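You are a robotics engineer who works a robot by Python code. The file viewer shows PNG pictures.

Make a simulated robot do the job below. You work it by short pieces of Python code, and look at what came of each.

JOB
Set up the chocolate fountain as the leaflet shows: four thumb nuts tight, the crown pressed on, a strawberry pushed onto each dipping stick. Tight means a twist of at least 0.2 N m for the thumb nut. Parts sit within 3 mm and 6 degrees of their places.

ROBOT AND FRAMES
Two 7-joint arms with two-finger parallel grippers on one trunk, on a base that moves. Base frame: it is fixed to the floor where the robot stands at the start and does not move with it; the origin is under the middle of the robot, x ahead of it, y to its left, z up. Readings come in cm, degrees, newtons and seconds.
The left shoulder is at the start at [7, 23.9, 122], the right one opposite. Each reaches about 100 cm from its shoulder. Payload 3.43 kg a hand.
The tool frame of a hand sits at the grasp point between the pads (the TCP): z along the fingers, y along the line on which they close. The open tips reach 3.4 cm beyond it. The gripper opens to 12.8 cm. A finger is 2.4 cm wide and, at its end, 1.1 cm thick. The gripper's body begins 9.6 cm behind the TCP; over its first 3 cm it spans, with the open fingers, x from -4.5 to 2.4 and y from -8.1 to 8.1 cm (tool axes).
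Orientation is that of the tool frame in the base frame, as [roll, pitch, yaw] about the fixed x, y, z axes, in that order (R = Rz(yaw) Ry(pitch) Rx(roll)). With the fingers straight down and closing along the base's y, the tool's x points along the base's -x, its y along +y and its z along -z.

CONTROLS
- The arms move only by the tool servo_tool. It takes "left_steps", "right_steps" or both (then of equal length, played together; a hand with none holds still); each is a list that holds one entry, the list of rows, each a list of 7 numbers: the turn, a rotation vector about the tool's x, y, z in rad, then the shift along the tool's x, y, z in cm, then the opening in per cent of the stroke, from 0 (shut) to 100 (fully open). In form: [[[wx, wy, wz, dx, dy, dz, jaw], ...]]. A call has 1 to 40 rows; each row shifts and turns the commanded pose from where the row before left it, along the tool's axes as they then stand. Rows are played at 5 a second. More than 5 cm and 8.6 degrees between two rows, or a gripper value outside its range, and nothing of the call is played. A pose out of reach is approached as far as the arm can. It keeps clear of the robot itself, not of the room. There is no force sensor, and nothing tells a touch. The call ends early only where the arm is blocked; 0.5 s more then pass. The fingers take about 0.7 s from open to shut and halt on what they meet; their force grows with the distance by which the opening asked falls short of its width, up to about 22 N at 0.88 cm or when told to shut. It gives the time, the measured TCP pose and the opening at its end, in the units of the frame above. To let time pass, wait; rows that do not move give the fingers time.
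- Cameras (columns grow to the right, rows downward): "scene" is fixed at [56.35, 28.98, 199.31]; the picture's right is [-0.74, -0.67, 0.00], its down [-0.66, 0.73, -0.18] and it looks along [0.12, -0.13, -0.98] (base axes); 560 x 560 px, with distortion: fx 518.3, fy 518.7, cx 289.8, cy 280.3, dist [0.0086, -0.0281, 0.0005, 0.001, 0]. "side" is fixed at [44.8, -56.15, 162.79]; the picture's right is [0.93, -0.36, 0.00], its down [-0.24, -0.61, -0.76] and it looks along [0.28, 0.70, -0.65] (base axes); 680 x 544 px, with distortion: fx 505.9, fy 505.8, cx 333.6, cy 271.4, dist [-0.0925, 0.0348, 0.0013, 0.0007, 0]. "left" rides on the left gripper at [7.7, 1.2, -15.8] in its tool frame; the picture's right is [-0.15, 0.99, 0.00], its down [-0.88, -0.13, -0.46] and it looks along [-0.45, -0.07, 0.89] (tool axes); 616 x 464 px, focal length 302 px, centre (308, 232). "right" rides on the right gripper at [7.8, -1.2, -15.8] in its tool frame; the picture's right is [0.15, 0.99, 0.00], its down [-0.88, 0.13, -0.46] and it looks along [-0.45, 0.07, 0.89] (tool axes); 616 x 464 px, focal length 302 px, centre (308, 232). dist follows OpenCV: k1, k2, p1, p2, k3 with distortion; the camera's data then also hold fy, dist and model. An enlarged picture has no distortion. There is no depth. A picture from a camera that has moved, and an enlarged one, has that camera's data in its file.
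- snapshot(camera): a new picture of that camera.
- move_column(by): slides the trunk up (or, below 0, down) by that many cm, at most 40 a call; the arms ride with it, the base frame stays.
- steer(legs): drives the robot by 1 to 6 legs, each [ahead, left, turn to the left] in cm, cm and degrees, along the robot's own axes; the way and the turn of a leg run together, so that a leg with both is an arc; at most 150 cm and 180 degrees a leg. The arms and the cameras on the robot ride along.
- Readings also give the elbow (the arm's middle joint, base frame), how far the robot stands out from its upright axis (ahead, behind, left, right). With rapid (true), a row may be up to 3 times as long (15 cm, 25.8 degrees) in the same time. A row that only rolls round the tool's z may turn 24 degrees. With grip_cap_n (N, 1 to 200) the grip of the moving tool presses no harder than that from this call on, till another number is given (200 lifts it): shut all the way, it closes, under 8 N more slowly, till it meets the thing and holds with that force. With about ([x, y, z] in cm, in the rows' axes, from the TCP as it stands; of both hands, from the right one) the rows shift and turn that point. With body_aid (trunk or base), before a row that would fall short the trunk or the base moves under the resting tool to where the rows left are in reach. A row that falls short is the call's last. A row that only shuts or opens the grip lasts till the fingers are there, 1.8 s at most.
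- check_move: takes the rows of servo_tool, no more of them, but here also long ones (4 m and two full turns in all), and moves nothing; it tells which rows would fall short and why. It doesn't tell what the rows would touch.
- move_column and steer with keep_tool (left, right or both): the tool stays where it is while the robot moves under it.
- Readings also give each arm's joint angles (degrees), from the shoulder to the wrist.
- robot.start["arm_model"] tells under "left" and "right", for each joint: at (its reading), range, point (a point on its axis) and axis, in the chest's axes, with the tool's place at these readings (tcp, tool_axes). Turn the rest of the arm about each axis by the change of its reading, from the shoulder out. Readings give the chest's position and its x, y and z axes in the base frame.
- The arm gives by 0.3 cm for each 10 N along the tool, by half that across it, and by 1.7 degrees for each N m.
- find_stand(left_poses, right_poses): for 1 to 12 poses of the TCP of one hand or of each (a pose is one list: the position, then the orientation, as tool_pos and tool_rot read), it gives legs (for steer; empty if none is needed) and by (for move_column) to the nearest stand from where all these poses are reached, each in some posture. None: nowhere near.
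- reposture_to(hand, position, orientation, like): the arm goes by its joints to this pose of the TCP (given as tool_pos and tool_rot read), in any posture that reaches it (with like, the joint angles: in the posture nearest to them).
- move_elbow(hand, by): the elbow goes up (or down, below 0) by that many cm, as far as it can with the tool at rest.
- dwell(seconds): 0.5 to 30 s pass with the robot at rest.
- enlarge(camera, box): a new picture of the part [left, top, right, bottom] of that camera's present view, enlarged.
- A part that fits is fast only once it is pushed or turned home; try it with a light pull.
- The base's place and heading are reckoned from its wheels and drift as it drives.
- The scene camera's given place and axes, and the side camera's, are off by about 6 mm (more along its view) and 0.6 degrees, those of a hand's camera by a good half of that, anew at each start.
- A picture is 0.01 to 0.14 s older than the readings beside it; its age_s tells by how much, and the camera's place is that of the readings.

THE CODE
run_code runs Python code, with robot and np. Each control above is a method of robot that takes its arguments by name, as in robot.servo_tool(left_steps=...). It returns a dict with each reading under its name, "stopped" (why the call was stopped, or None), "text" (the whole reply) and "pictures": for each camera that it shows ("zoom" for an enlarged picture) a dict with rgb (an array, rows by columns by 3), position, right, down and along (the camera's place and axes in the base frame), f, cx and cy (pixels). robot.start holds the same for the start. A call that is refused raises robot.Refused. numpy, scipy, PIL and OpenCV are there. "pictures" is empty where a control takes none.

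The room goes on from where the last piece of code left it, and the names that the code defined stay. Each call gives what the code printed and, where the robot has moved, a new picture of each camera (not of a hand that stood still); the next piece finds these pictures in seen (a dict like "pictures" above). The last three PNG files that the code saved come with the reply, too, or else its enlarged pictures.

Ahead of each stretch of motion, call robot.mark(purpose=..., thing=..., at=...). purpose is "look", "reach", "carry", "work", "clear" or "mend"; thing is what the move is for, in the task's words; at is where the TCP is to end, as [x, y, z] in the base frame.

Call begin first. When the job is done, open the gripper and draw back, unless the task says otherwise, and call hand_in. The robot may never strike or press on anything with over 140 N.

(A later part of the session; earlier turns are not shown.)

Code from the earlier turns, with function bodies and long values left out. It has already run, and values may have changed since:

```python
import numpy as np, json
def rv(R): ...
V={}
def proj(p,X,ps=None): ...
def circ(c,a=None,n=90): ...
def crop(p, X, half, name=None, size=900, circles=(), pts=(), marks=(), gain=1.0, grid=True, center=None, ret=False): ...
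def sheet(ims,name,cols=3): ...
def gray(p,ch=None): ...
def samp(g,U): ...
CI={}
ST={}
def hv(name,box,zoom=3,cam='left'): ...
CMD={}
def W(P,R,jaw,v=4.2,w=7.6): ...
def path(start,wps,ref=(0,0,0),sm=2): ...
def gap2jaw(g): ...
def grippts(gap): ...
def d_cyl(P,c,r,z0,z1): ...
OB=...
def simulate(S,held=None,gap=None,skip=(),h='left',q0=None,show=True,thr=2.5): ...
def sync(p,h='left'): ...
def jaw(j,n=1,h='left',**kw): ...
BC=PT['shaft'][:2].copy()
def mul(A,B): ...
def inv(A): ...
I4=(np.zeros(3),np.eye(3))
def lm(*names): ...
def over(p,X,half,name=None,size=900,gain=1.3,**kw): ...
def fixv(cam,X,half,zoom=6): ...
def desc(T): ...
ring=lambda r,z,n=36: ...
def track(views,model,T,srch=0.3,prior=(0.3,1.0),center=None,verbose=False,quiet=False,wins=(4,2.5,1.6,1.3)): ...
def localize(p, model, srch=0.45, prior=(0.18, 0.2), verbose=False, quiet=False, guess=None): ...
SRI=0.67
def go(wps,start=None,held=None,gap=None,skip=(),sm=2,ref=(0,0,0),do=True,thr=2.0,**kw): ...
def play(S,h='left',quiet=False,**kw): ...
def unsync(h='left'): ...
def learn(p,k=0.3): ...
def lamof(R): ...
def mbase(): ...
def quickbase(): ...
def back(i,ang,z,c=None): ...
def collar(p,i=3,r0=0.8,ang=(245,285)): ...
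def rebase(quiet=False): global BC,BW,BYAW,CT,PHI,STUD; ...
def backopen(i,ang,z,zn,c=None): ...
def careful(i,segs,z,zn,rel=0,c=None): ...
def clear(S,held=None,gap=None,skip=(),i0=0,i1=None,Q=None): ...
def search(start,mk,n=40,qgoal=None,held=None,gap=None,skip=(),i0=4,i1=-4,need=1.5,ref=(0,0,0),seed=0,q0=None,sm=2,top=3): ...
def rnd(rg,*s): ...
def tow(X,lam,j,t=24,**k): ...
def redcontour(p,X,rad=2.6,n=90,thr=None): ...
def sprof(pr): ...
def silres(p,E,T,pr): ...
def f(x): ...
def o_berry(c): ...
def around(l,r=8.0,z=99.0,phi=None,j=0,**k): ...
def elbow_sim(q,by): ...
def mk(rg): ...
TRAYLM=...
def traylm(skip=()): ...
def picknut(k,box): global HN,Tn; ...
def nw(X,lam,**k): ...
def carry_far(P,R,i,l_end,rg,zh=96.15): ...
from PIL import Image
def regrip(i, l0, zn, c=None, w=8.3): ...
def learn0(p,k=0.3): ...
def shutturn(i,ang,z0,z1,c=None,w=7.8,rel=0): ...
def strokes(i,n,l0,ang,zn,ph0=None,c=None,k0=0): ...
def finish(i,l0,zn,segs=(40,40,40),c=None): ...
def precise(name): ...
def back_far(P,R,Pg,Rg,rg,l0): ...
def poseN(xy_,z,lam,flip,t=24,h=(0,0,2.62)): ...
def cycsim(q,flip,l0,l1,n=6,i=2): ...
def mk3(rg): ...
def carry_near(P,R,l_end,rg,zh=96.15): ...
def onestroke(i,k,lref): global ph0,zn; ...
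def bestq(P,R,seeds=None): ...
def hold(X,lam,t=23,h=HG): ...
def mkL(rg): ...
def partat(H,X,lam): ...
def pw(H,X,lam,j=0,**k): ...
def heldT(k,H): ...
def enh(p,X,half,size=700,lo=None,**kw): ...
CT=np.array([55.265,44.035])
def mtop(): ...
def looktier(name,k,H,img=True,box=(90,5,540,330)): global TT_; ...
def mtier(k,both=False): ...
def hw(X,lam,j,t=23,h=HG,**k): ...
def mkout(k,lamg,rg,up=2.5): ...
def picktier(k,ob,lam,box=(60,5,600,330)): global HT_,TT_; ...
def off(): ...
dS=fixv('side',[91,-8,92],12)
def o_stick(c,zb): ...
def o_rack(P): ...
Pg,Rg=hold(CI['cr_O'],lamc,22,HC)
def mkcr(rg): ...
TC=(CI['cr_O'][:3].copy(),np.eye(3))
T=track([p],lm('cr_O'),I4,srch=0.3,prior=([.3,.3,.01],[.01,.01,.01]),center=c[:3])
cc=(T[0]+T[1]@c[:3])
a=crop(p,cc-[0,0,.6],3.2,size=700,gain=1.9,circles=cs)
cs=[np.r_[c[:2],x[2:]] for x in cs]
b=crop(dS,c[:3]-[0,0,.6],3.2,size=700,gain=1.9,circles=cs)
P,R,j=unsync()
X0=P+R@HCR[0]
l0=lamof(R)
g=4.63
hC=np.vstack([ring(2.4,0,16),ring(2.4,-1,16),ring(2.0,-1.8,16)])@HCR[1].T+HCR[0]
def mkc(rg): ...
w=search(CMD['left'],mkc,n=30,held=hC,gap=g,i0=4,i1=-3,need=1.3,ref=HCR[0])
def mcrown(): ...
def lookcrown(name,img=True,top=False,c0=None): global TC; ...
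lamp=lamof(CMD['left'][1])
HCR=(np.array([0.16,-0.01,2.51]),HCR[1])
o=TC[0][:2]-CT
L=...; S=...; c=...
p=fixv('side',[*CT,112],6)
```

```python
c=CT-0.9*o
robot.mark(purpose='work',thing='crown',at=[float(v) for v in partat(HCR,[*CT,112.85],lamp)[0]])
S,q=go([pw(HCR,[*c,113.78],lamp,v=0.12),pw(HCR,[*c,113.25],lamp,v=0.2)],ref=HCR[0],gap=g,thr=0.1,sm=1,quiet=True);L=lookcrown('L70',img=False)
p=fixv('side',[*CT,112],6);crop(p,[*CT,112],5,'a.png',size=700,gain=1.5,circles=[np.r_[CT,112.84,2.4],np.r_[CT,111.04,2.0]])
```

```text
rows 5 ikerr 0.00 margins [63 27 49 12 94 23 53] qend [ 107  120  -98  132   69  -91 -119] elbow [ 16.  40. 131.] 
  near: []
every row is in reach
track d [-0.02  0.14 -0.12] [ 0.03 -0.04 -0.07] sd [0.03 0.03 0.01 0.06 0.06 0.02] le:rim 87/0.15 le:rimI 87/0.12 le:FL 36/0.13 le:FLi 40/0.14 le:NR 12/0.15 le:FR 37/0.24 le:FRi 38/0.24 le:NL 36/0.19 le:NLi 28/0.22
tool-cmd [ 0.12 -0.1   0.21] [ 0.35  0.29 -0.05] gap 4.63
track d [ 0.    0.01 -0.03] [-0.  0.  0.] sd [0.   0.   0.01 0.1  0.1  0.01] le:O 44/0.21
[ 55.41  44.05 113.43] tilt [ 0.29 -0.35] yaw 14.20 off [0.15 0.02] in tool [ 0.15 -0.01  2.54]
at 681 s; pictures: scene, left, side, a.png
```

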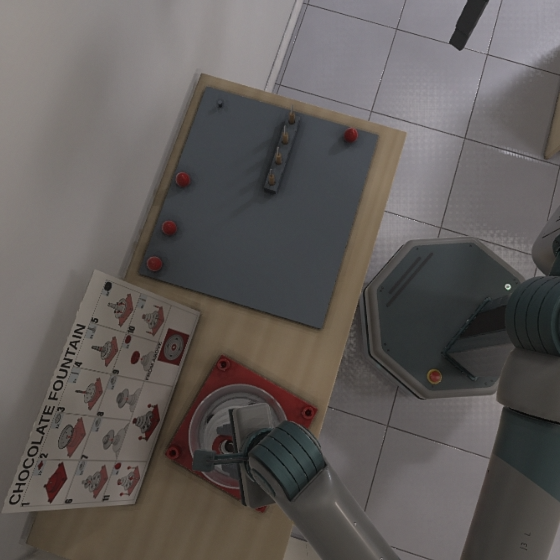

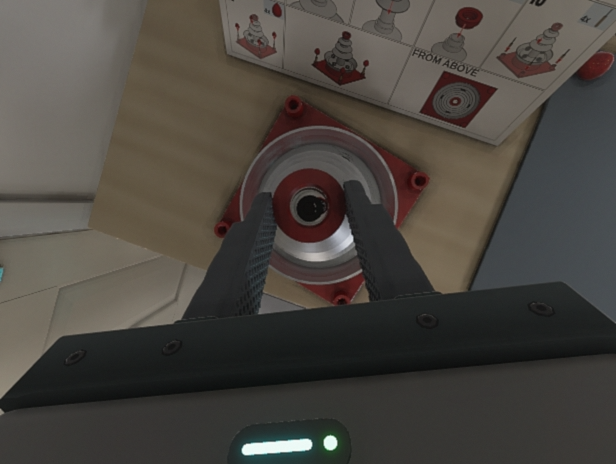

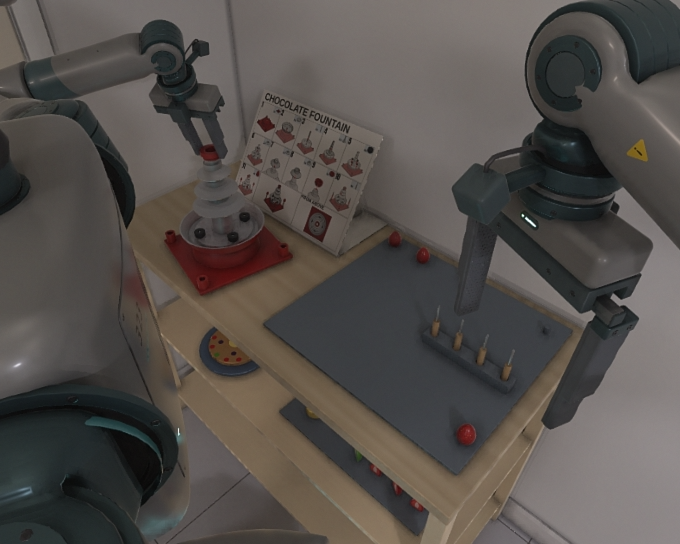

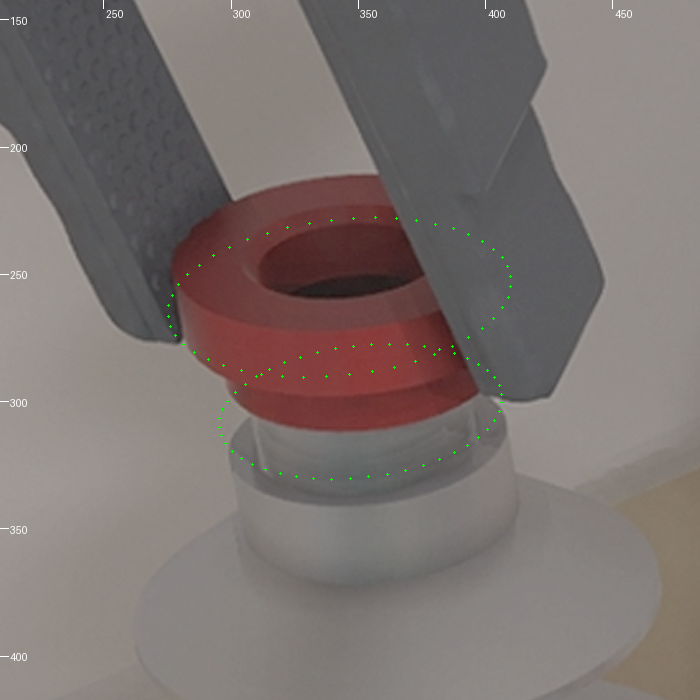

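```python
c=c-np.array([0.15,0.02])
S,q=go([pw(HCR,[*c,113.25],lamp,v=0.15),pw(HCR,[*c,112.85],lamp,v=0.2)],ref=HCR[0],gap=g,thr=0.1,sm=1,quiet=True);L=lookcrown('L71',img=False)
p=fixv('side',[*CT,112],6);crop(p,[*CT,112],5,'a.png',size=700,gain=1.5,circles=[np.r_[CT,112.84,2.4],np.r_[CT,111.04,2.0]])
```

```text
rows 5 ikerr 0.00 margins [63 26 49 12 95 24 53] qend [ 107  121  -98  132   68  -90 -119] elbow [ 16.  40. 131.] 
  near: []
every row is in reach
track d [-0.02  0.11 -0.05] [ 0.01 -0.   -0.09] sd [0.03 0.03 0.01 0.06 0.06 0.02] le:rim 89/0.20 le:rimI 88/0.11 le:FL 35/0.10 le:FLi 40/0.18 le:NR 10/0.10 le:FR 38/0.24 le:FRi 40/0.20 le:NL 38/0.24 le:NLi 32/0.20
tool-cmd [ 0.07 -0.1   0.1 ] [ 0.33  0.17 -0.09] gap 4.63
track d [ 0.    0.01 -0.03] [-0.  0.  0.] sd [0.   0.   0.01 0.1  0.1  0.01] le:O 44/0.20
[ 55.22  44.04 112.92] tilt [ 0.17 -0.33] yaw 14.16 off [-0.04  0.  ] in tool [ 0.15 -0.01  2.54]
at 682 s; pictures: scene, left, side, a.png
```

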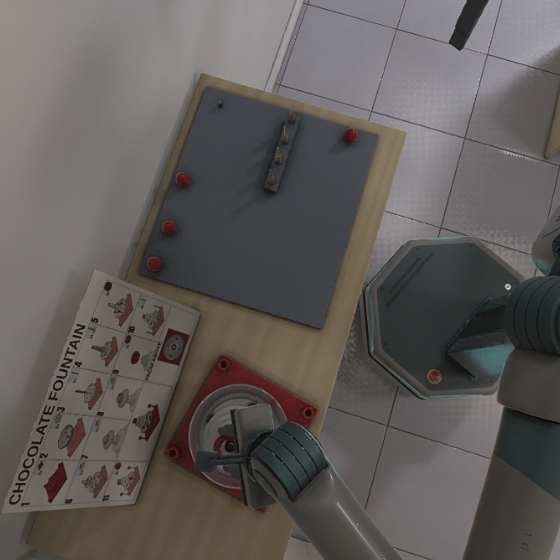

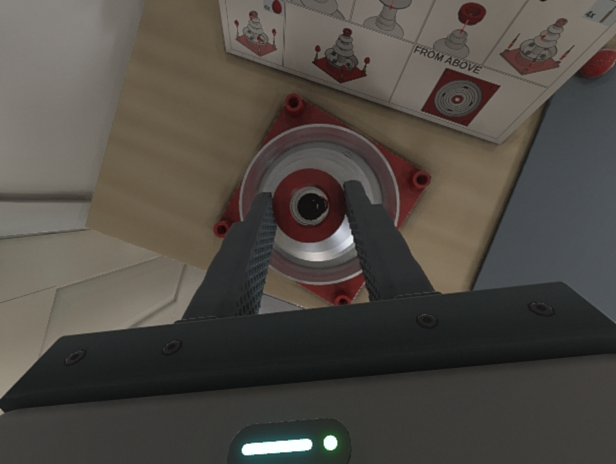

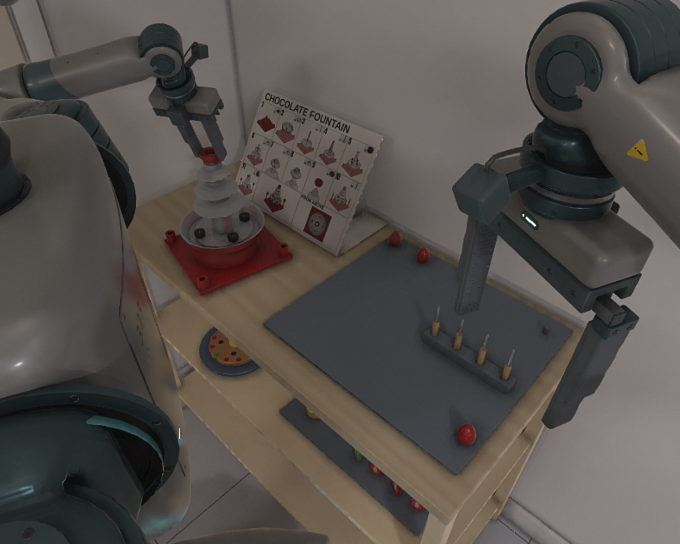

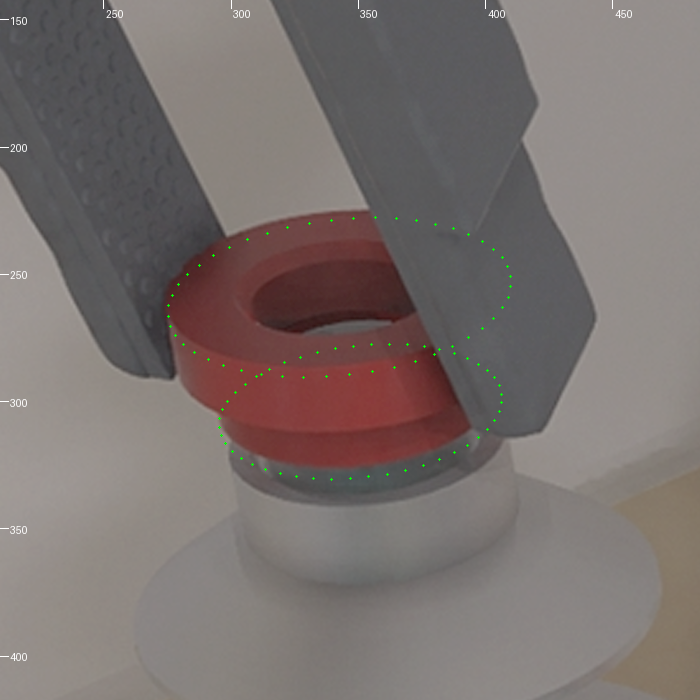

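```python
def zside(p,c,z0,r,pol,ang,ch='red',dz=0.5):
    g_=gray(p,ch);best=[]
    for z in np.arange(z0-dz,z0+dz,0.01):
        a=np.linspace(*ang,40);best.append(((pol*(samp(g_,proj(p,circ([*c,z+.03,r],a)))-samp(g_,proj(p,circ([*c,z-.03,r],a))))).mean(),z))
    return np.round(max(best),2)
def crownz():
    p=fixv('side',[*CT,112],6);print('side: top far edge',zside(p,CT,112.85,2.4,-1,(90,140)),'skirt bottom',zside(p,CT,111.05,1.95,1,(220,290)));return p
crownz()
lu=np.array([np.cos(np.radians(lamp)),np.sin(np.radians(lamp))])
S,q=go([pw(HCR,[*(c-0.08*lu),112.1],lamp,v=0.2),dict(pw(HCR,[*(c-0.08*lu),112.1],lamp),n=1)],ref=HCR[0],gap=g,thr=0.1,sm=1,quiet=True);L=lookcrown('L72',img=False,c0=[*CT,112.85])
p=crownz();crop(p,[*CT,112],5,'a.png',size=700,gain=1.5,circles=[np.r_[CT,112.84,2.4],np.r_[CT,111.04,2.0]])
```

```text
side: top far edge [ 10.11 113.  ] skirt bottom [ 23.66 111.19]
rows 6 ikerr 0.00 margins [64 26 48 12 96 25 52] qend [ 106  121  -99  131   68  -89 -119] elbow [ 16.  39. 131.] 
  near: []
every row is in reach
track d [ 0.    0.13 -0.34] [-0.04  0.04 -0.08] sd [0.03 0.03 0.01 0.06 0.06 0.02] le:rim 87/0.19 le:rimI 86/0.11 le:FL 37/0.08 le:FLi 40/0.19 le:FR 37/0.16 le:FRi 38/0.21 le:NL 39/0.21 le:NLi 36/0.19
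tool-cmd [ 0.06 -0.14  0.68] [ 0.37 -0.16  0.05] gap 4.63
track d [-0.    0.03 -0.09] [-0.  0. -0.] sd [0.   0.   0.01 0.1  0.1  0.01] le:O 43/0.21
[ 55.26  44.06 112.76] tilt [0. 0.] yaw -0.00 off [-0.    0.03] in tool [ 0.16 -0.01  2.53]
side: top far edge [ 10.13 112.82] skirt bottom [ 23.49 111.04]
at 683 s; pictures: scene, side, a.png
```

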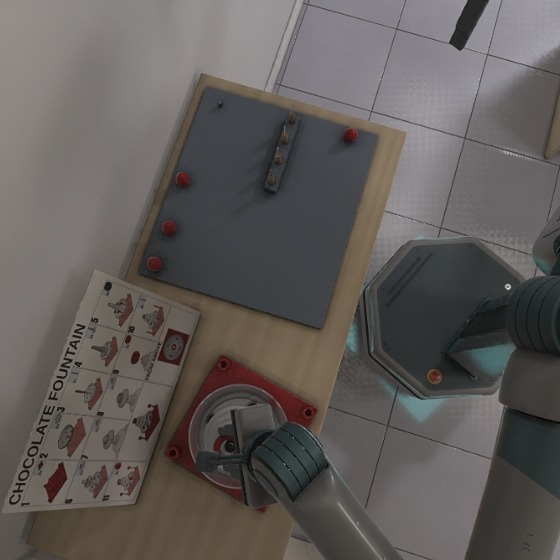

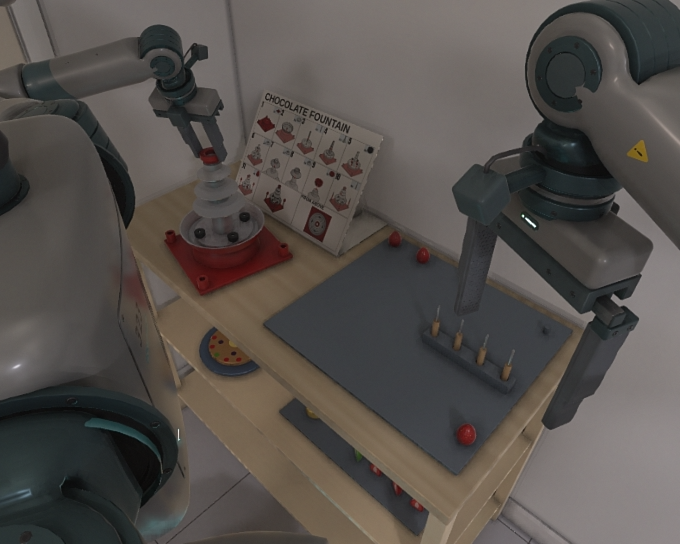

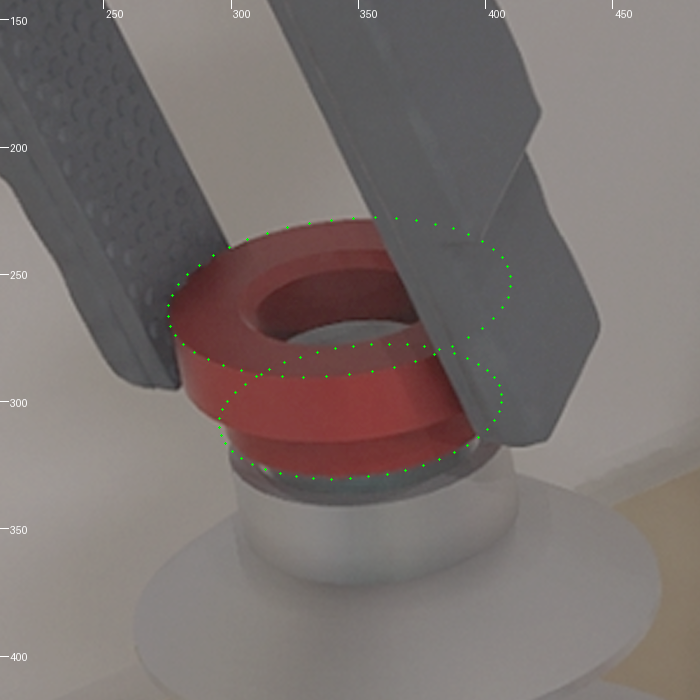

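```python
S,q=go([pw(HCR,[*c,113.05],lamp,v=0.3)],ref=HCR[0],gap=g,thr=0.1,sm=1,quiet=True);L=lookcrown('L73',img=False,c0=[*CT,112.85])
p=crownz();crop(p,[*CT,112],5,'a.png',size=500,gain=1.5,circles=[np.r_[CT,112.84,2.4],np.r_[CT,111.04,2.0]])
```

```text
rows 5 ikerr 0.02 margins [64 26 48 13 95 25 53] qend [ 106  121  -98  131   69  -90 -119] elbow [ 16.  39. 131.] 
  near: []
every row is in reach
track d [ 0.04  0.1  -0.08] [ 0.04 -0.02 -0.1 ] sd [0.03 0.03 0.01 0.06 0.06 0.02] le:rim 88/0.17 le:rimI 88/0.11 le:FL 37/0.14 le:FLi 40/0.13 le:NR 12/0.13 le:FR 38/0.22 le:FRi 38/0.22 le:NL 37/0.23 le:NLi 36/0.28
tool-cmd [ 0.02 -0.14  0.17] [ 0.13  0.1  -0.06] gap 4.63
track d [-0.09 -0.06  0.35] [0. 0. 0.] sd [0.   0.   0.01 0.1  0.1  0.01] le:O 43/0.20
[ 55.17  43.98 113.2 ] tilt [ 0. -0.] yaw 0.00 off [-0.09 -0.06] in tool [ 0.16 -0.01  2.53]
side: top far edge [ 10.33 113.24] skirt bottom [ 22.25 111.43]
at 685 s; pictures: scene, left, side, a.png
```

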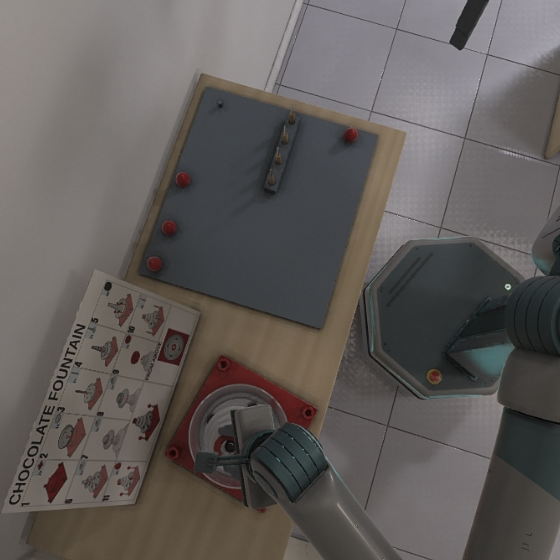

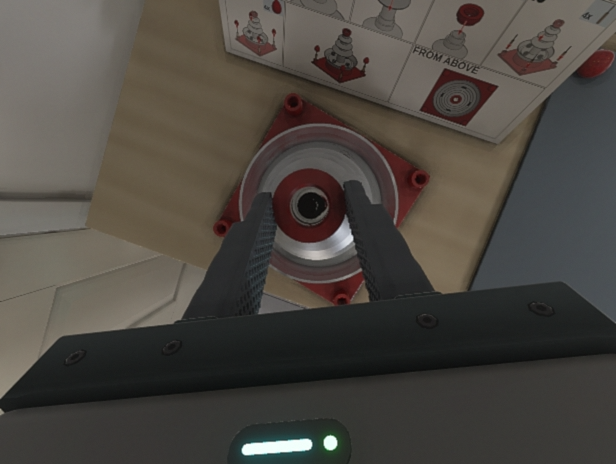

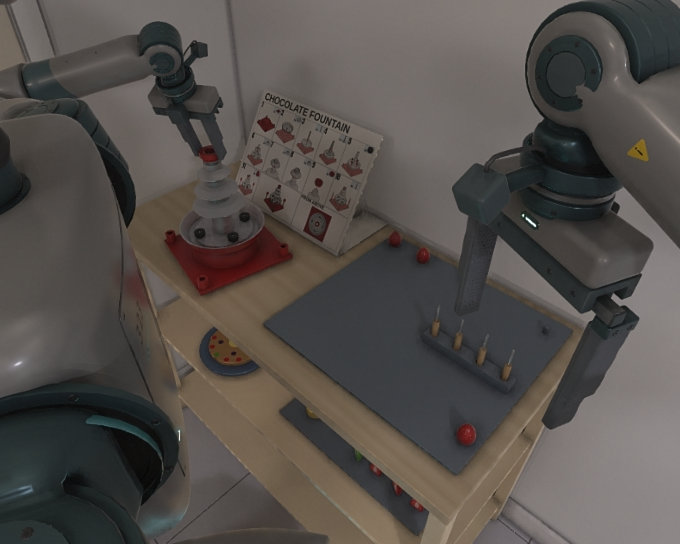

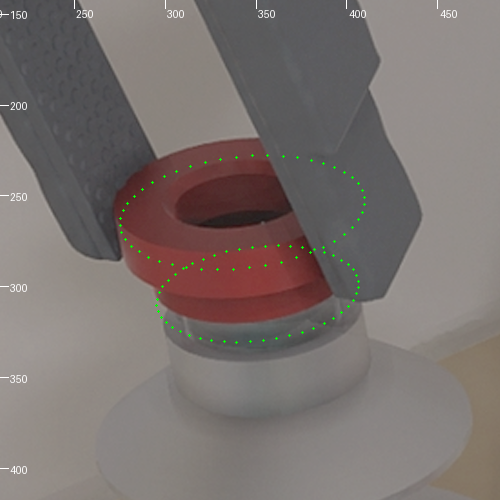

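```python
robot.mark(purpose='work',thing='crown',at=[float(v) for v in partat(HCR,[*CT,112.85],lamp)[0]])
c=c+np.array([0.06,0.04])
S,q=go([pw(HCR,[*c,114.0],lamp,v=0.4)],ref=HCR[0],gap=g,thr=0.1,sm=1,quiet=True);L=lookcrown('L74',img=False);crownz()
o=TC[0][:2]-CT;c=c-0.6*o
S,q=go([pw(HCR,[*c,112.85],lamp,v=0.3)],ref=HCR[0],gap=g,thr=0.1,sm=1,quiet=True);L=lookcrown('L75',img=False);crownz()
Image.new('RGB',(8,8)).save('a.png')
```

```text
rows 4 ikerr 0.00 margins [63 26 49 12 94 23 52] qend [ 107  121  -96  131   70  -92 -120] elbow [ 16.  39. 131.] 
  near: []
every row is in reach
track d [-0.    0.1  -0.07] [-0.04 -0.04 -0.  ] sd [0.03 0.03 0.01 0.06 0.06 0.02] le:rim 88/0.19 le:rimI 88/0.10 le:FL 36/0.09 le:FLi 40/0.14 le:NR 13/0.23 le:NRi 8/0.14 le:FR 37/0.16 le:FRi 40/0.21 le:NL 33/0.16 le:NLi 27/0.22
tool-cmd [ 0.04 -0.07  0.11] [-0.01  0.31 -0.04] gap 4.63
track d [-0.    0.   -0.02] [-0. -0.  0.] sd [0.   0.   0.01 0.1  0.1  0.01] le:O 44/0.22
[ 55.24  44.08 114.08] tilt [0.31 0.01] yaw 14.21 off [-0.02  0.05] in tool [ 0.15 -0.01  2.53]
side: top far edge [  3.66 112.35] skirt bottom [  0.43 111.26]
rows 5 ikerr 0.00 margins [63 26 49 12 94 23 52] qend [ 107  121  -98  132   68  -90 -120] elbow [ 16.  39. 131.] 
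  near: []
every row is in reach
track d [ 0.02  0.13 -0.1 ] [-0.06  0.02 -0.04] sd [0.03 0.03 0.01 0.06 0.06 0.02] le:rim 89/0.20 le:rimI 88/0.11 le:FL 37/0.10 le:FLi 40/0.14 le:NR 12/0.19 le:FR 36/0.20 le:FRi 38/0.21 le:NL 40/0.25 le:NLi 38/0.20
tool-cmd [-0.   -0.07  0.15] [-0.02  0.26 -0.07] gap 4.63
track d [-0.    0.   -0.02] [-0. -0.  0.] sd [0.   0.   0.01 0.1  0.1  0.01] le:O 44/0.19
[ 55.21  44.06 112.98] tilt [0.26 0.02] yaw 14.18 off [-0.05  0.02] in tool [ 0.15 -0.01  2.53]
side: top far edge [ 10.19 113.05] skirt bottom [ 21.7  111.25]
at 687 s; pictures: scene, side, a.png
```

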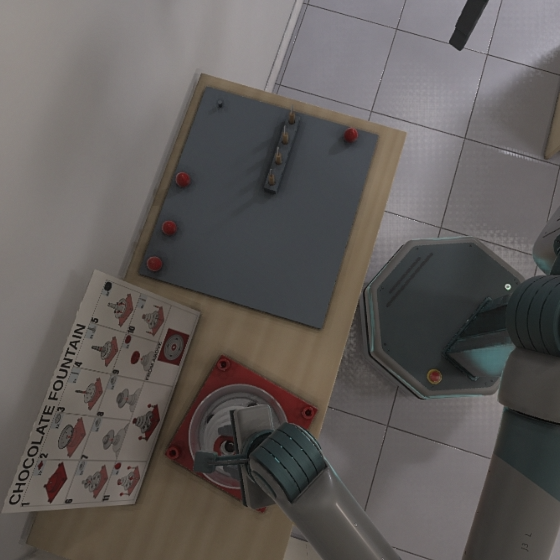

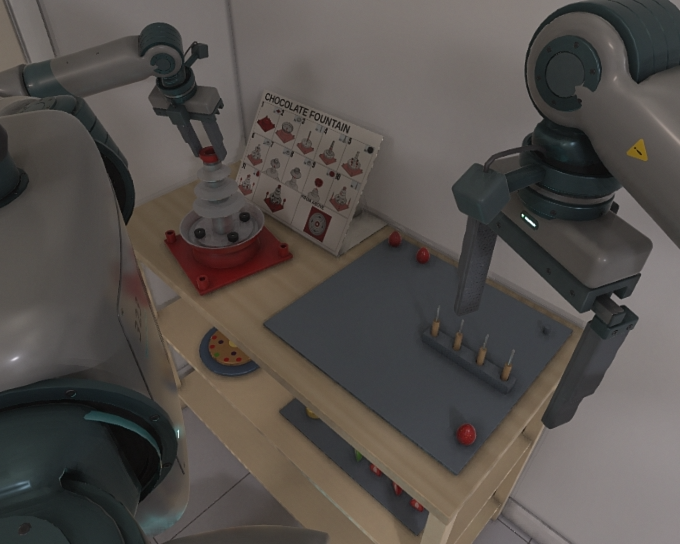

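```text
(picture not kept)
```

```python
c=c+np.array([0.03,0.0]);log=[]
for zc in (112.6,112.35,112.0,111.6):
    F=max(0,(112.82-0.19-zc)/0.0277)
    S,q=go([pw(HCR,[*(c-0.004*F*lu),zc],lamp,v=0.2)],ref=HCR[0],gap=g,thr=0.1,sm=1,quiet=True);print('--- cmd',zc,'F~%.0f'%F);L=lookcrown('L76',img=False,c0=[*CT,112.85]);p=crownz()
print(quickbase());crop(p,[*CT,112],5,'a.png',size=600,gain=1.5,circles=[np.r_[CT,112.84,2.4],np.r_[CT,111.04,2.0]])
```

```text
rows 3 ikerr 0.00 margins [62 26 47 13 96 25 52] qend [ 108  121 -100  131   67  -90 -120] elbow [ 16.  39. 131.] 
  near: []
every row is in reach
--- cmd 112.6 F~1
track d [ 0.05  0.1  -0.08] [-0.07 -0.06 -0.12] sd [0.03 0.03 0.01 0.06 0.06 0.02] le:rim 88/0.20 le:rimI 88/0.11 le:FL 36/0.07 le:FLi 40/0.16 le:NR 10/0.08 le:FR 38/0.25 le:FRi 40/0.17 le:NL 38/0.25 le:NLi 40/0.28
tool-cmd [ 0.01 -0.09  0.19] [ 0.07  0.22 -0.01] gap 4.63
track d [-0.01  0.02 -0.08] [-0.  0. -0.] sd [0.   0.   0.01 0.1  0.1  0.01] le:O 43/0.19
[ 55.25  44.05 112.77] tilt [0. 0.] yaw -0.00 off [-0.01  0.02] in tool [ 0.16 -0.01  2.53]
side: top far edge [ 10.07 112.82] skirt bottom [ 23.45 111.05]
rows 3 ikerr 0.00 margins [62 26 47 13 97 25 52] qend [ 108  121 -100  131   67  -89 -120] elbow [ 16.  39. 131.] 
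  near: []
every row is in reach
--- cmd 112.35 F~10
track d [ 0.06  0.11 -0.2 ] [-0.03 -0.07 -0.12] sd [0.03 0.03 0.01 0.06 0.06 0.02] le:rim 88/0.17 le:rimI 88/0.11 le:FL 36/0.11 le:FLi 40/0.12 le:NR 10/0.11 le:FR 38/0.19 le:FRi 40/0.22 le:NL 39/0.24 le:NLi 40/0.25
tool-cmd [-0.02 -0.12  0.43] [ 0.08  0.2  -0.  ] gap 4.63
track d [-0.01  0.02 -0.09] [-0.  0. -0.] sd [0.   0.   0.01 0.1  0.1  0.01] le:O 43/0.18
[ 55.25  44.05 112.76] tilt [0. 0.] yaw -0.00 off [-0.01  0.02] in tool [ 0.16 -0.01  2.53]
side: top far edge [ 10.03 112.82] skirt bottom [ 23.37 111.04]
rows 3 ikerr 0.01 margins [62 26 46 13 97 25 52] qend [ 108  121 -101  131   67  -89 -120] elbow [ 16.  39. 131.] 
  near: []
every row is in reach
--- cmd 112.0 F~23
track d [ 0.06  0.16 -0.35] [ 0.02 -0.02 -0.06] sd [0.03 0.03 0.01 0.06 0.06 0.02] le:rim 87/0.18 le:rimI 86/0.12 le:FL 37/0.06 le:FLi 40/0.17 le:FR 38/0.21 le:FRi 39/0.18 le:NL 39/0.19 le:NLi 39/0.22
tool-cmd [-0.06 -0.18  0.66] [ 0.47 -0.17  0.13] gap 4.63
track d [-0.    0.02 -0.09] [-0.  0. -0.] sd [0.   0.   0.01 0.1  0.1  0.01] le:O 43/0.14
[ 55.26  44.05 112.76] tilt [0. 0.] yaw -0.00 off [-0.    0.02] in tool [ 0.21 -0.01  2.42]
side: top far edge [  9.62 112.82] skirt bottom [ 23.14 111.04]
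rows 4 ikerr 0.01 margins [62 26 45 13 97 26 52] qend [ 108  121 -102  131   66  -88 -120] elbow [ 16.  39. 131.] 
  near: []
every row is in reach
--- cmd 111.6 F~37
track d [ 0.09  0.12 -0.46] [-0.03 -0.03 -0.08] sd [0.02 0.03 0.01 0.06 0.06 0.02] le:rim 88/0.18 le:rimI 87/0.10 le:FL 36/0.09 le:FLi 40/0.18 le:FR 36/0.16 le:FRi 38/0.22 le:NL 40/0.16 le:NLi 40/0.21
tool-cmd [-0.08 -0.21  0.94] [0.48 0.03 0.12] gap 4.57
track d [-0.    0.02 -0.09] [-0.  0. -0.] sd [0.   0.   0.01 0.1  0.1  0.01] le:O 42/0.19
[ 55.26  44.06 112.76] tilt [0. 0.] yaw -0.00 off [-0.    0.02] in tool [ 0.24 -0.02  2.31]
side: top far edge [  9.12 112.82] skirt bottom [ 23.22 111.04]
(array([0.01, 0.01]), np.float64(-0.014980047731713107))
at 691 s; pictures: scene, left, side, a.png
```

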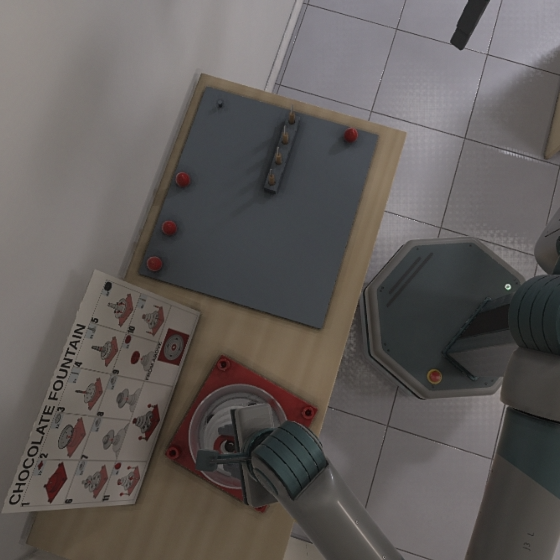

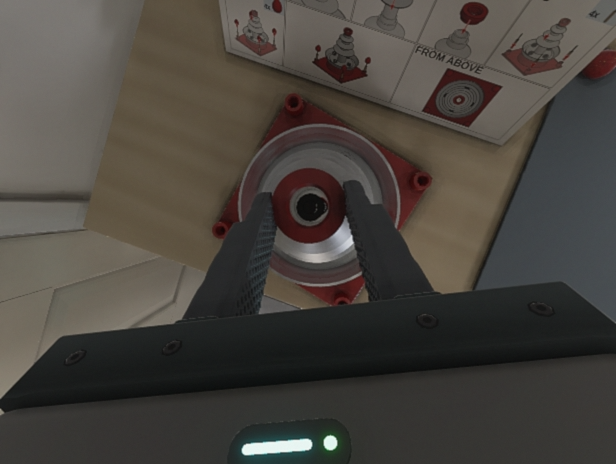

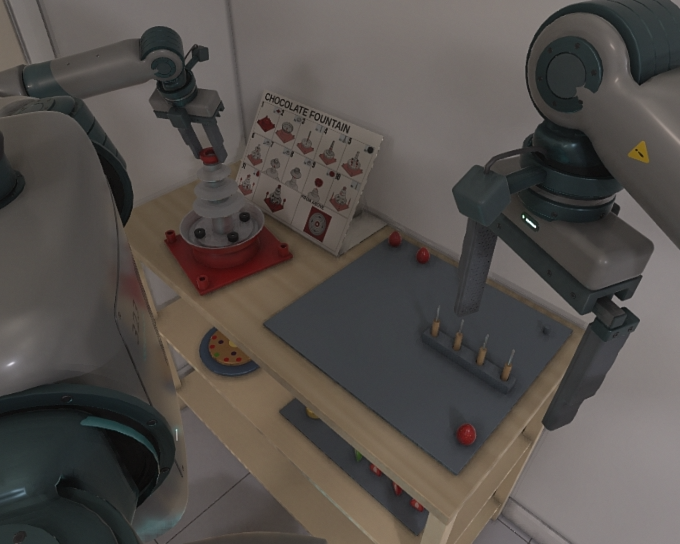

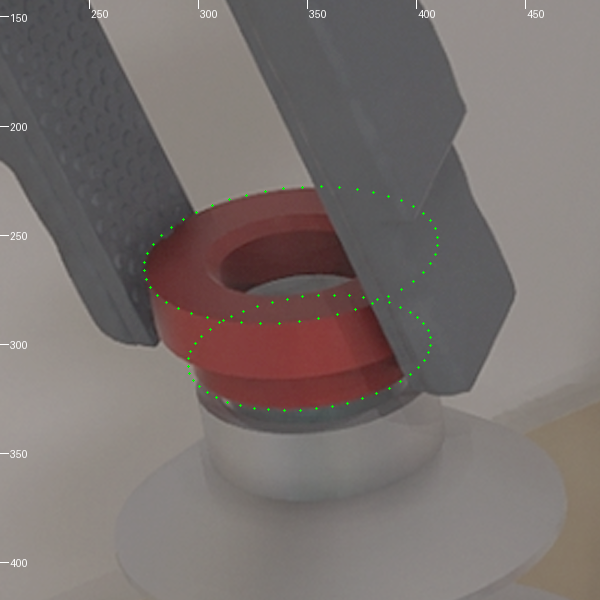

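```python
S,q=go([pw(HCR,[*(c+[0,0.05]),112.25],lamp,v=0.3)],ref=HCR[0],gap=g,thr=0.1,sm=1,quiet=True)
P,R,j=CMD['left']
S=[(P,R,0.)]*3+[(P+[0,0,dz],R,0.) for dz in (0.1,0.3,0.5,0.7,0.85)]
play(S,quiet=True,grip_cap_n=1.5);L=lookcrown('L77',img=False,c0=[*CT,112.85]);p=crownz()
crop(p,[*CT,112],5,'a.png',size=600,gain=1.5,circles=[np.r_[CT,112.84,2.4],np.r_[CT,111.04,2.0]])
```

```text
rows 4 ikerr 0.00 margins [62 26 45 13 97 26 52] qend [ 108  121 -101  131   67  -89 -120] elbow [ 16.  39. 131.] 
  near: []
every row is in reach
track d [ 0.08  0.12 -0.  ] [-0.04 -0.11 -0.15] sd [0.03 0.03 0.01 0.06 0.06 0.02] le:rim 88/0.16 le:rimI 87/0.10 le:FL 37/0.12 le:FLi 40/0.16 le:NR 11/0.20 le:FR 37/0.18 le:FRi 40/0.16 le:NL 38/0.28 le:NLi 32/0.21
tool-cmd [ 0.01 -0.12 -0.06] [0.11 0.15 0.14] gap 4.7
track d [-0.02  0.02 -0.09] [-0.  0. -0.] sd [0.   0.   0.01 0.1  0.1  0.01] le:O 46/0.20
[ 55.25  44.05 112.76] tilt [0. 0.] yaw -0.00 off [-0.02  0.02] in tool [ 0.05 -0.01  2.76]
side: top far edge [  9.9  112.82] skirt bottom [ 23.99 111.04]
at 694 s; pictures: scene, left, side, a.png
```

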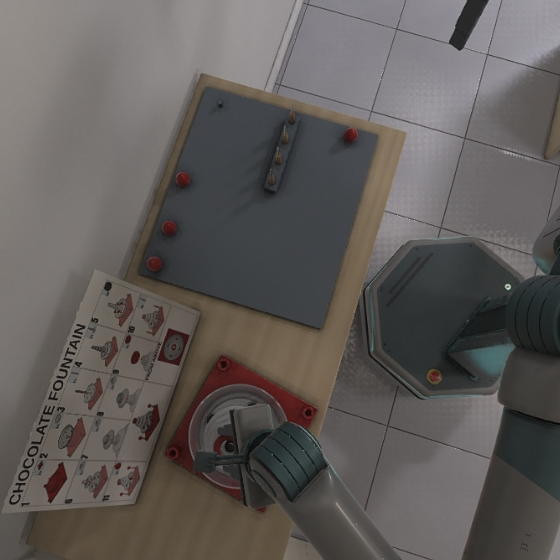

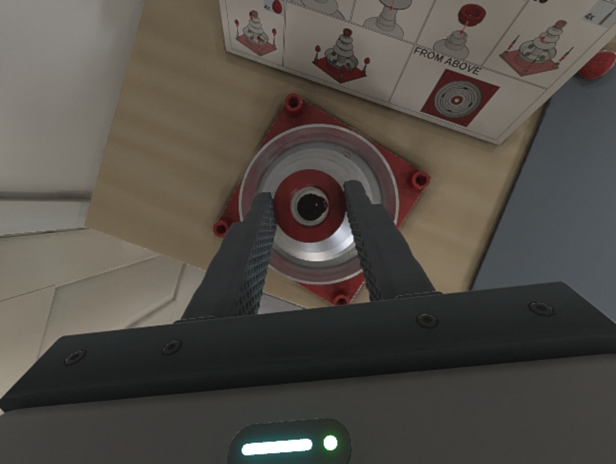

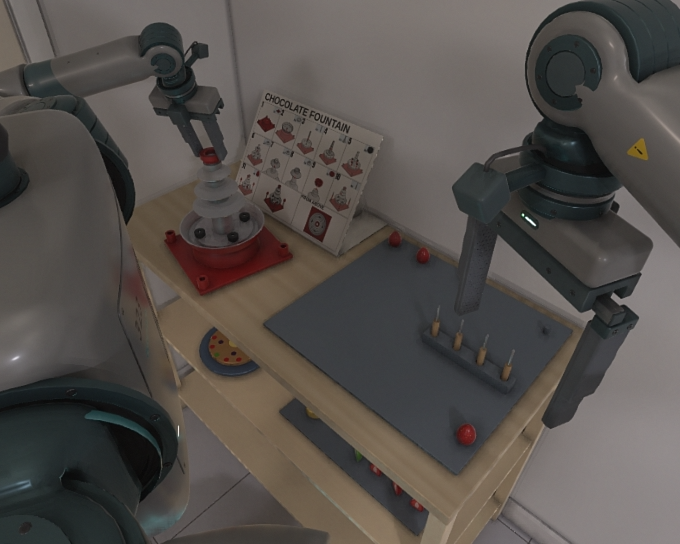

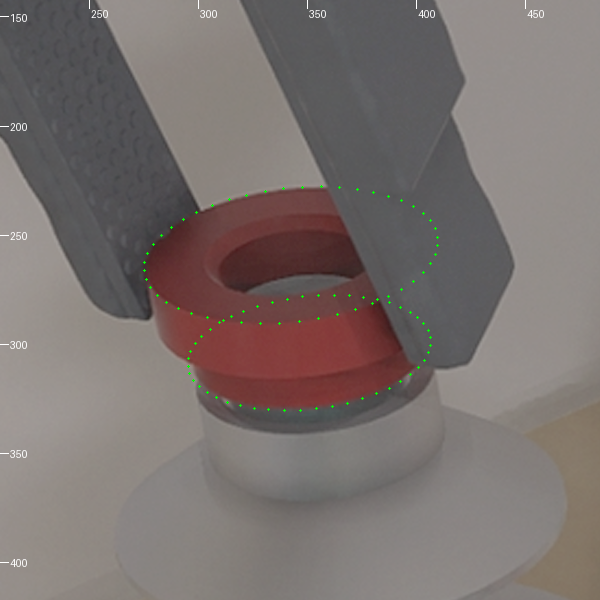

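```python
robot.mark(purpose='clear',thing='crown',at=[float(v) for v in CMD['left'][0]+[0,0,3]])
jaw(gap2jaw(6.2),2,grip_cap_n=200)
L=lookcrown('L78',img=False,c0=[*CT,112.85]);learn(L,0.5);crownz()
OB['crown']=lambda P:np.minimum(d_cyl(P,CT,2.4,111.82,112.82),d_cyl(P,CT,2.0,111.0,112.0))
ims=[]
for k in ('sockNR','sockFR'):
    c_=CI[k];p=fixv('side',c_[:3]-[0,0,1],4);ims.append(crop(p,c_[:3]-[0,0,1],3,size=500,gain=2.0,circles=[c_,np.r_[c_[:2],87.52,1.2]]))
Z=hv('Zs',[270,80,320,130],6);Z['_ps']=L['_ps'];ims.append(crop(Z,CI['sockFL'][:3],2.5,size=500,gain=3.0,circles=[np.r_[CI['sockFL'][:2],87.52,0.67],np.r_[CI['sockFL'][:2],89.42,0.67]]))
sheet(ims,'a.png')
for k in ('sockFL','sockFR','sockNR','sockNL'): print(k,CI[k],np.degrees(np.arctan2(*(CI[k][:2]-BC)[::-1]))%360)
print(SRI)
HS=np.array([0,0,1.0])
seeds=([80,40,-105,80,60,-50,-130],[75,90,-105,110,60,-70,-20],[75,90,-105,90,110,-70,60],[40,115,-100,125,20,-20,-90],[20,112,-88,102,-10,27,-124],[66,114,-108,98,122,-32,123])
for k,lams in (('sockNL',range(120,260,20)),('sockNR',list(range(130,200,15))+list(range(285,360,15))),('sockFL',range(-40,80,20)),('sockFR',range(240,360,20))):
    print(k)
    for lam in lams:
        out=[]
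        for z,h in ((93.5,HS),(101.5,np.array([0,0,1.0]))):
            Pq,Rq=hold([*CI[k][:2],z],lam,23,h);m,q=bestq(Pq,Rq,seeds);X=np.vstack([v@Rq.T+Pq for v in grippts(2.2 if z<95 else 4.2).values()]);dd=min((round(float(f(X).min()),1),n) for n,f in OB.items())
            out.append((None if q is None else q.round().astype(int).tolist(),dd))
        print('  ',lam,*out)
```

```text
gap 6.2 None
track d [0.05 0.12 0.01] [ 0.02 -0.02 -0.1 ] sd [0.03 0.03 0.01 0.06 0.06 0.02] le:rim 88/0.15 le:rimI 86/0.10 le:FL 37/0.12 le:FLi 40/0.15 le:NR 13/0.19 le:FR 38/0.18 le:FRi 40/0.18 le:NL 10/0.19
tool-cmd [-0.04 -0.12  0.01] [0.05 0.15 0.13] gap 6.2
track d [-0.03  0.02 -0.09] [ 0.  0. -0.] sd [0.   0.   0.01 0.1  0.1  0.01] le:O 60/0.18
[ 55.24  44.06 112.76] tilt [ 0. -0.] yaw -0.00 off [-0.03  0.02] in tool [0.04 0.02 2.85]
actual-raw [-0.18 -0.14 -0.02] [ 0.05 -0.01  0.25]
side: top far edge [ 10.73 112.82] skirt bottom [ 23.7  111.04]
sockFL [62.95 56.47 89.52  1.2 ] 57.78922749909763
sockFR [67.52 36.34 89.52  1.2 ] 327.7892275044261
sockNR [47.39 31.77 89.52  1.2 ] 237.7892274990977
sockNL [42.82 51.9  89.52  1.2 ] 147.7892275044261
0.67
sockNL
   120 ([33, 106, -102, 81, -14, 45, -138], (2.7, 'bowl')) ([24, 115, -92, 86, -13, 49, -137], (5.5, 'bowl'))
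   140 ([31, 109, -104, 86, 0, 36, -132], (3.4, 'bowl')) ([25, 118, -96, 92, -4, 40, -127], (5.9, 'bowl'))
   160 ([25, 110, -104, 93, 19, 27, -132], (3.2, 'bowl')) ([26, 120, -99, 98, 5, 30, -118], (5.8, 'bowl'))
   180 ([33, 113, -109, 100, 28, 15, -125], (2.5, 'bowl')) ([2, 121, -92, 105, 56, 28, -144], (5.3, 'tierL'))
   200 ([44, 116, -113, 106, 33, 0, -114], (2.1, 'bowl')) ([9, 122, -94, 111, 77, 16, -148], (4.8, 'tierL'))
   220 ([45, 116, -112, 111, 20, -14, -83], (2.0, 'bowl')) ([31, 124, -98, 117, 30, -9, -88], (4.7, 'bowl'))
   240 ([48, 115, -111, 115, 29, -27, -73], (1.8, 'bowl')) ([34, 123, -96, 120, 40, -23, -79], (4.6, 'bowl'))
sockNR
   130 ([14, 111, -87, 122, -13, 7, -123], (1.3, 'bowl')) ([13, 122, -83, 127, -14, 13, -119], (4.1, 'tierS'))
   145 ([24, 111, -96, 125, -5, -1, -120], (1.7, 'bowl')) ([18, 123, -87, 131, -6, 5, -115], (4.5, 'bowl'))
   160 ([35, 112, -105, 129, 1, -9, -115], (1.9, 'bowl')) ([26, 123, -93, 135, 28, -5, -138], (4.6, 'bowl'))
   175 ([46, 113, -114, 133, 5, -19, -109], (1.9, 'bowl')) ([38, 124, -100, 139, 28, -16, -128], (4.7, 'bowl'))
   190 ([52, 113, -118, 136, 5, -30, -96], (2.0, 'bowl')) ([48, 124, -105, 143, 27, -28, -115], (4.8, 'tierL'))
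   285 ([77, 96, -127, 140, 41, -82, -18], (2.1, 'bowl')) (None, (4.8, 'tierL'))
   300 ([57, 94, -104, 137, 50, -81, -6], (1.9, 'bowl')) ([64, 102, -97, 144, 60, -90, -12], (4.7, 'bowl'))
   315 ([68, 94, -112, 133, 59, -81, 3], (1.9, 'bowl')) ([74, 101, -103, 140, 68, -92, -3], (4.6, 'bowl'))
   330 ([54, 94, -97, 130, 67, -79, 12], (1.7, 'bowl')) ([75, 101, -102, 136, 75, -92, 7], (4.5, 'bowl'))
   345 ([68, 95, -109, 126, 74, -79, 20], (1.3, 'bowl')) ([73, 101, -100, 132, 81, -90, 17], (4.0, 'tierS'))
sockFL
   -40 ([75, 83, -107, 77, 79, -75, -41], (1.7, 'bowl')) ([82, 88, -102, 82, 76, -87, -43], (4.6, 'bowl'))
   -20 ([75, 79, -107, 67, 87, -79, -30], (2.1, 'bowl')) ([82, 84, -102, 73, 83, -91, -30], (4.7, 'bowl'))
   0 ([73, 77, -106, 57, 97, -82, -20], (2.1, 'bowl')) ([88, 81, -110, 64, 92, -92, -18], (4.7, 'tierL'))
   20 ([72, 74, -107, 48, 106, -85, -10], (2.4, 'bowl')) ([86, 80, -109, 55, 100, -94, -6], (5.0, 'tierL'))
   40 ([70, 73, -107, 40, 116, -86, 1], (3.0, 'bowl')) ([84, 79, -109, 49, 108, -94, 7], (5.7, 'bowl'))
   60 ([68, 74, -108, 36, 126, -85, 14], (3.2, 'leaf')) ([82, 80, -108, 46, 116, -93, 21], (6.0, 'bowl'))
sockFR
   240 ([44, 88, -79, 121, 44, -67, -71], (1.8, 'bowl')) ([38, 93, -62, 126, 53, -73, -76], (4.6, 'bowl'))
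   260 ([70, 83, -103, 118, 50, -75, -53], (1.9, 'bowl')) ([83, 88, -105, 124, 57, -84, -58], (4.7, 'bowl'))
   280 ([78, 79, -110, 114, 58, -80, -36], (2.1, 'bowl')) ([84, 84, -104, 119, 64, -90, -41], (4.6, 'tierL'))
   300 ([78, 77, -109, 108, 67, -83, -22], (2.6, 'bowl')) ([84, 81, -103, 113, 71, -93, -26], (5.2, 'tierL'))
   320 ([78, 75, -107, 101, 76, -85, -10], (3.3, 'bowl')) ([83, 79, -102, 107, 79, -95, -11], (5.8, 'bowl'))
   340 ([77, 74, -106, 95, 84, -85, 2], (3.1, 'bowl')) ([83, 78, -101, 100, 86, -96, 2], (5.7, 'bowl'))
at 694 s; pictures: scene, left, side, a.png
```

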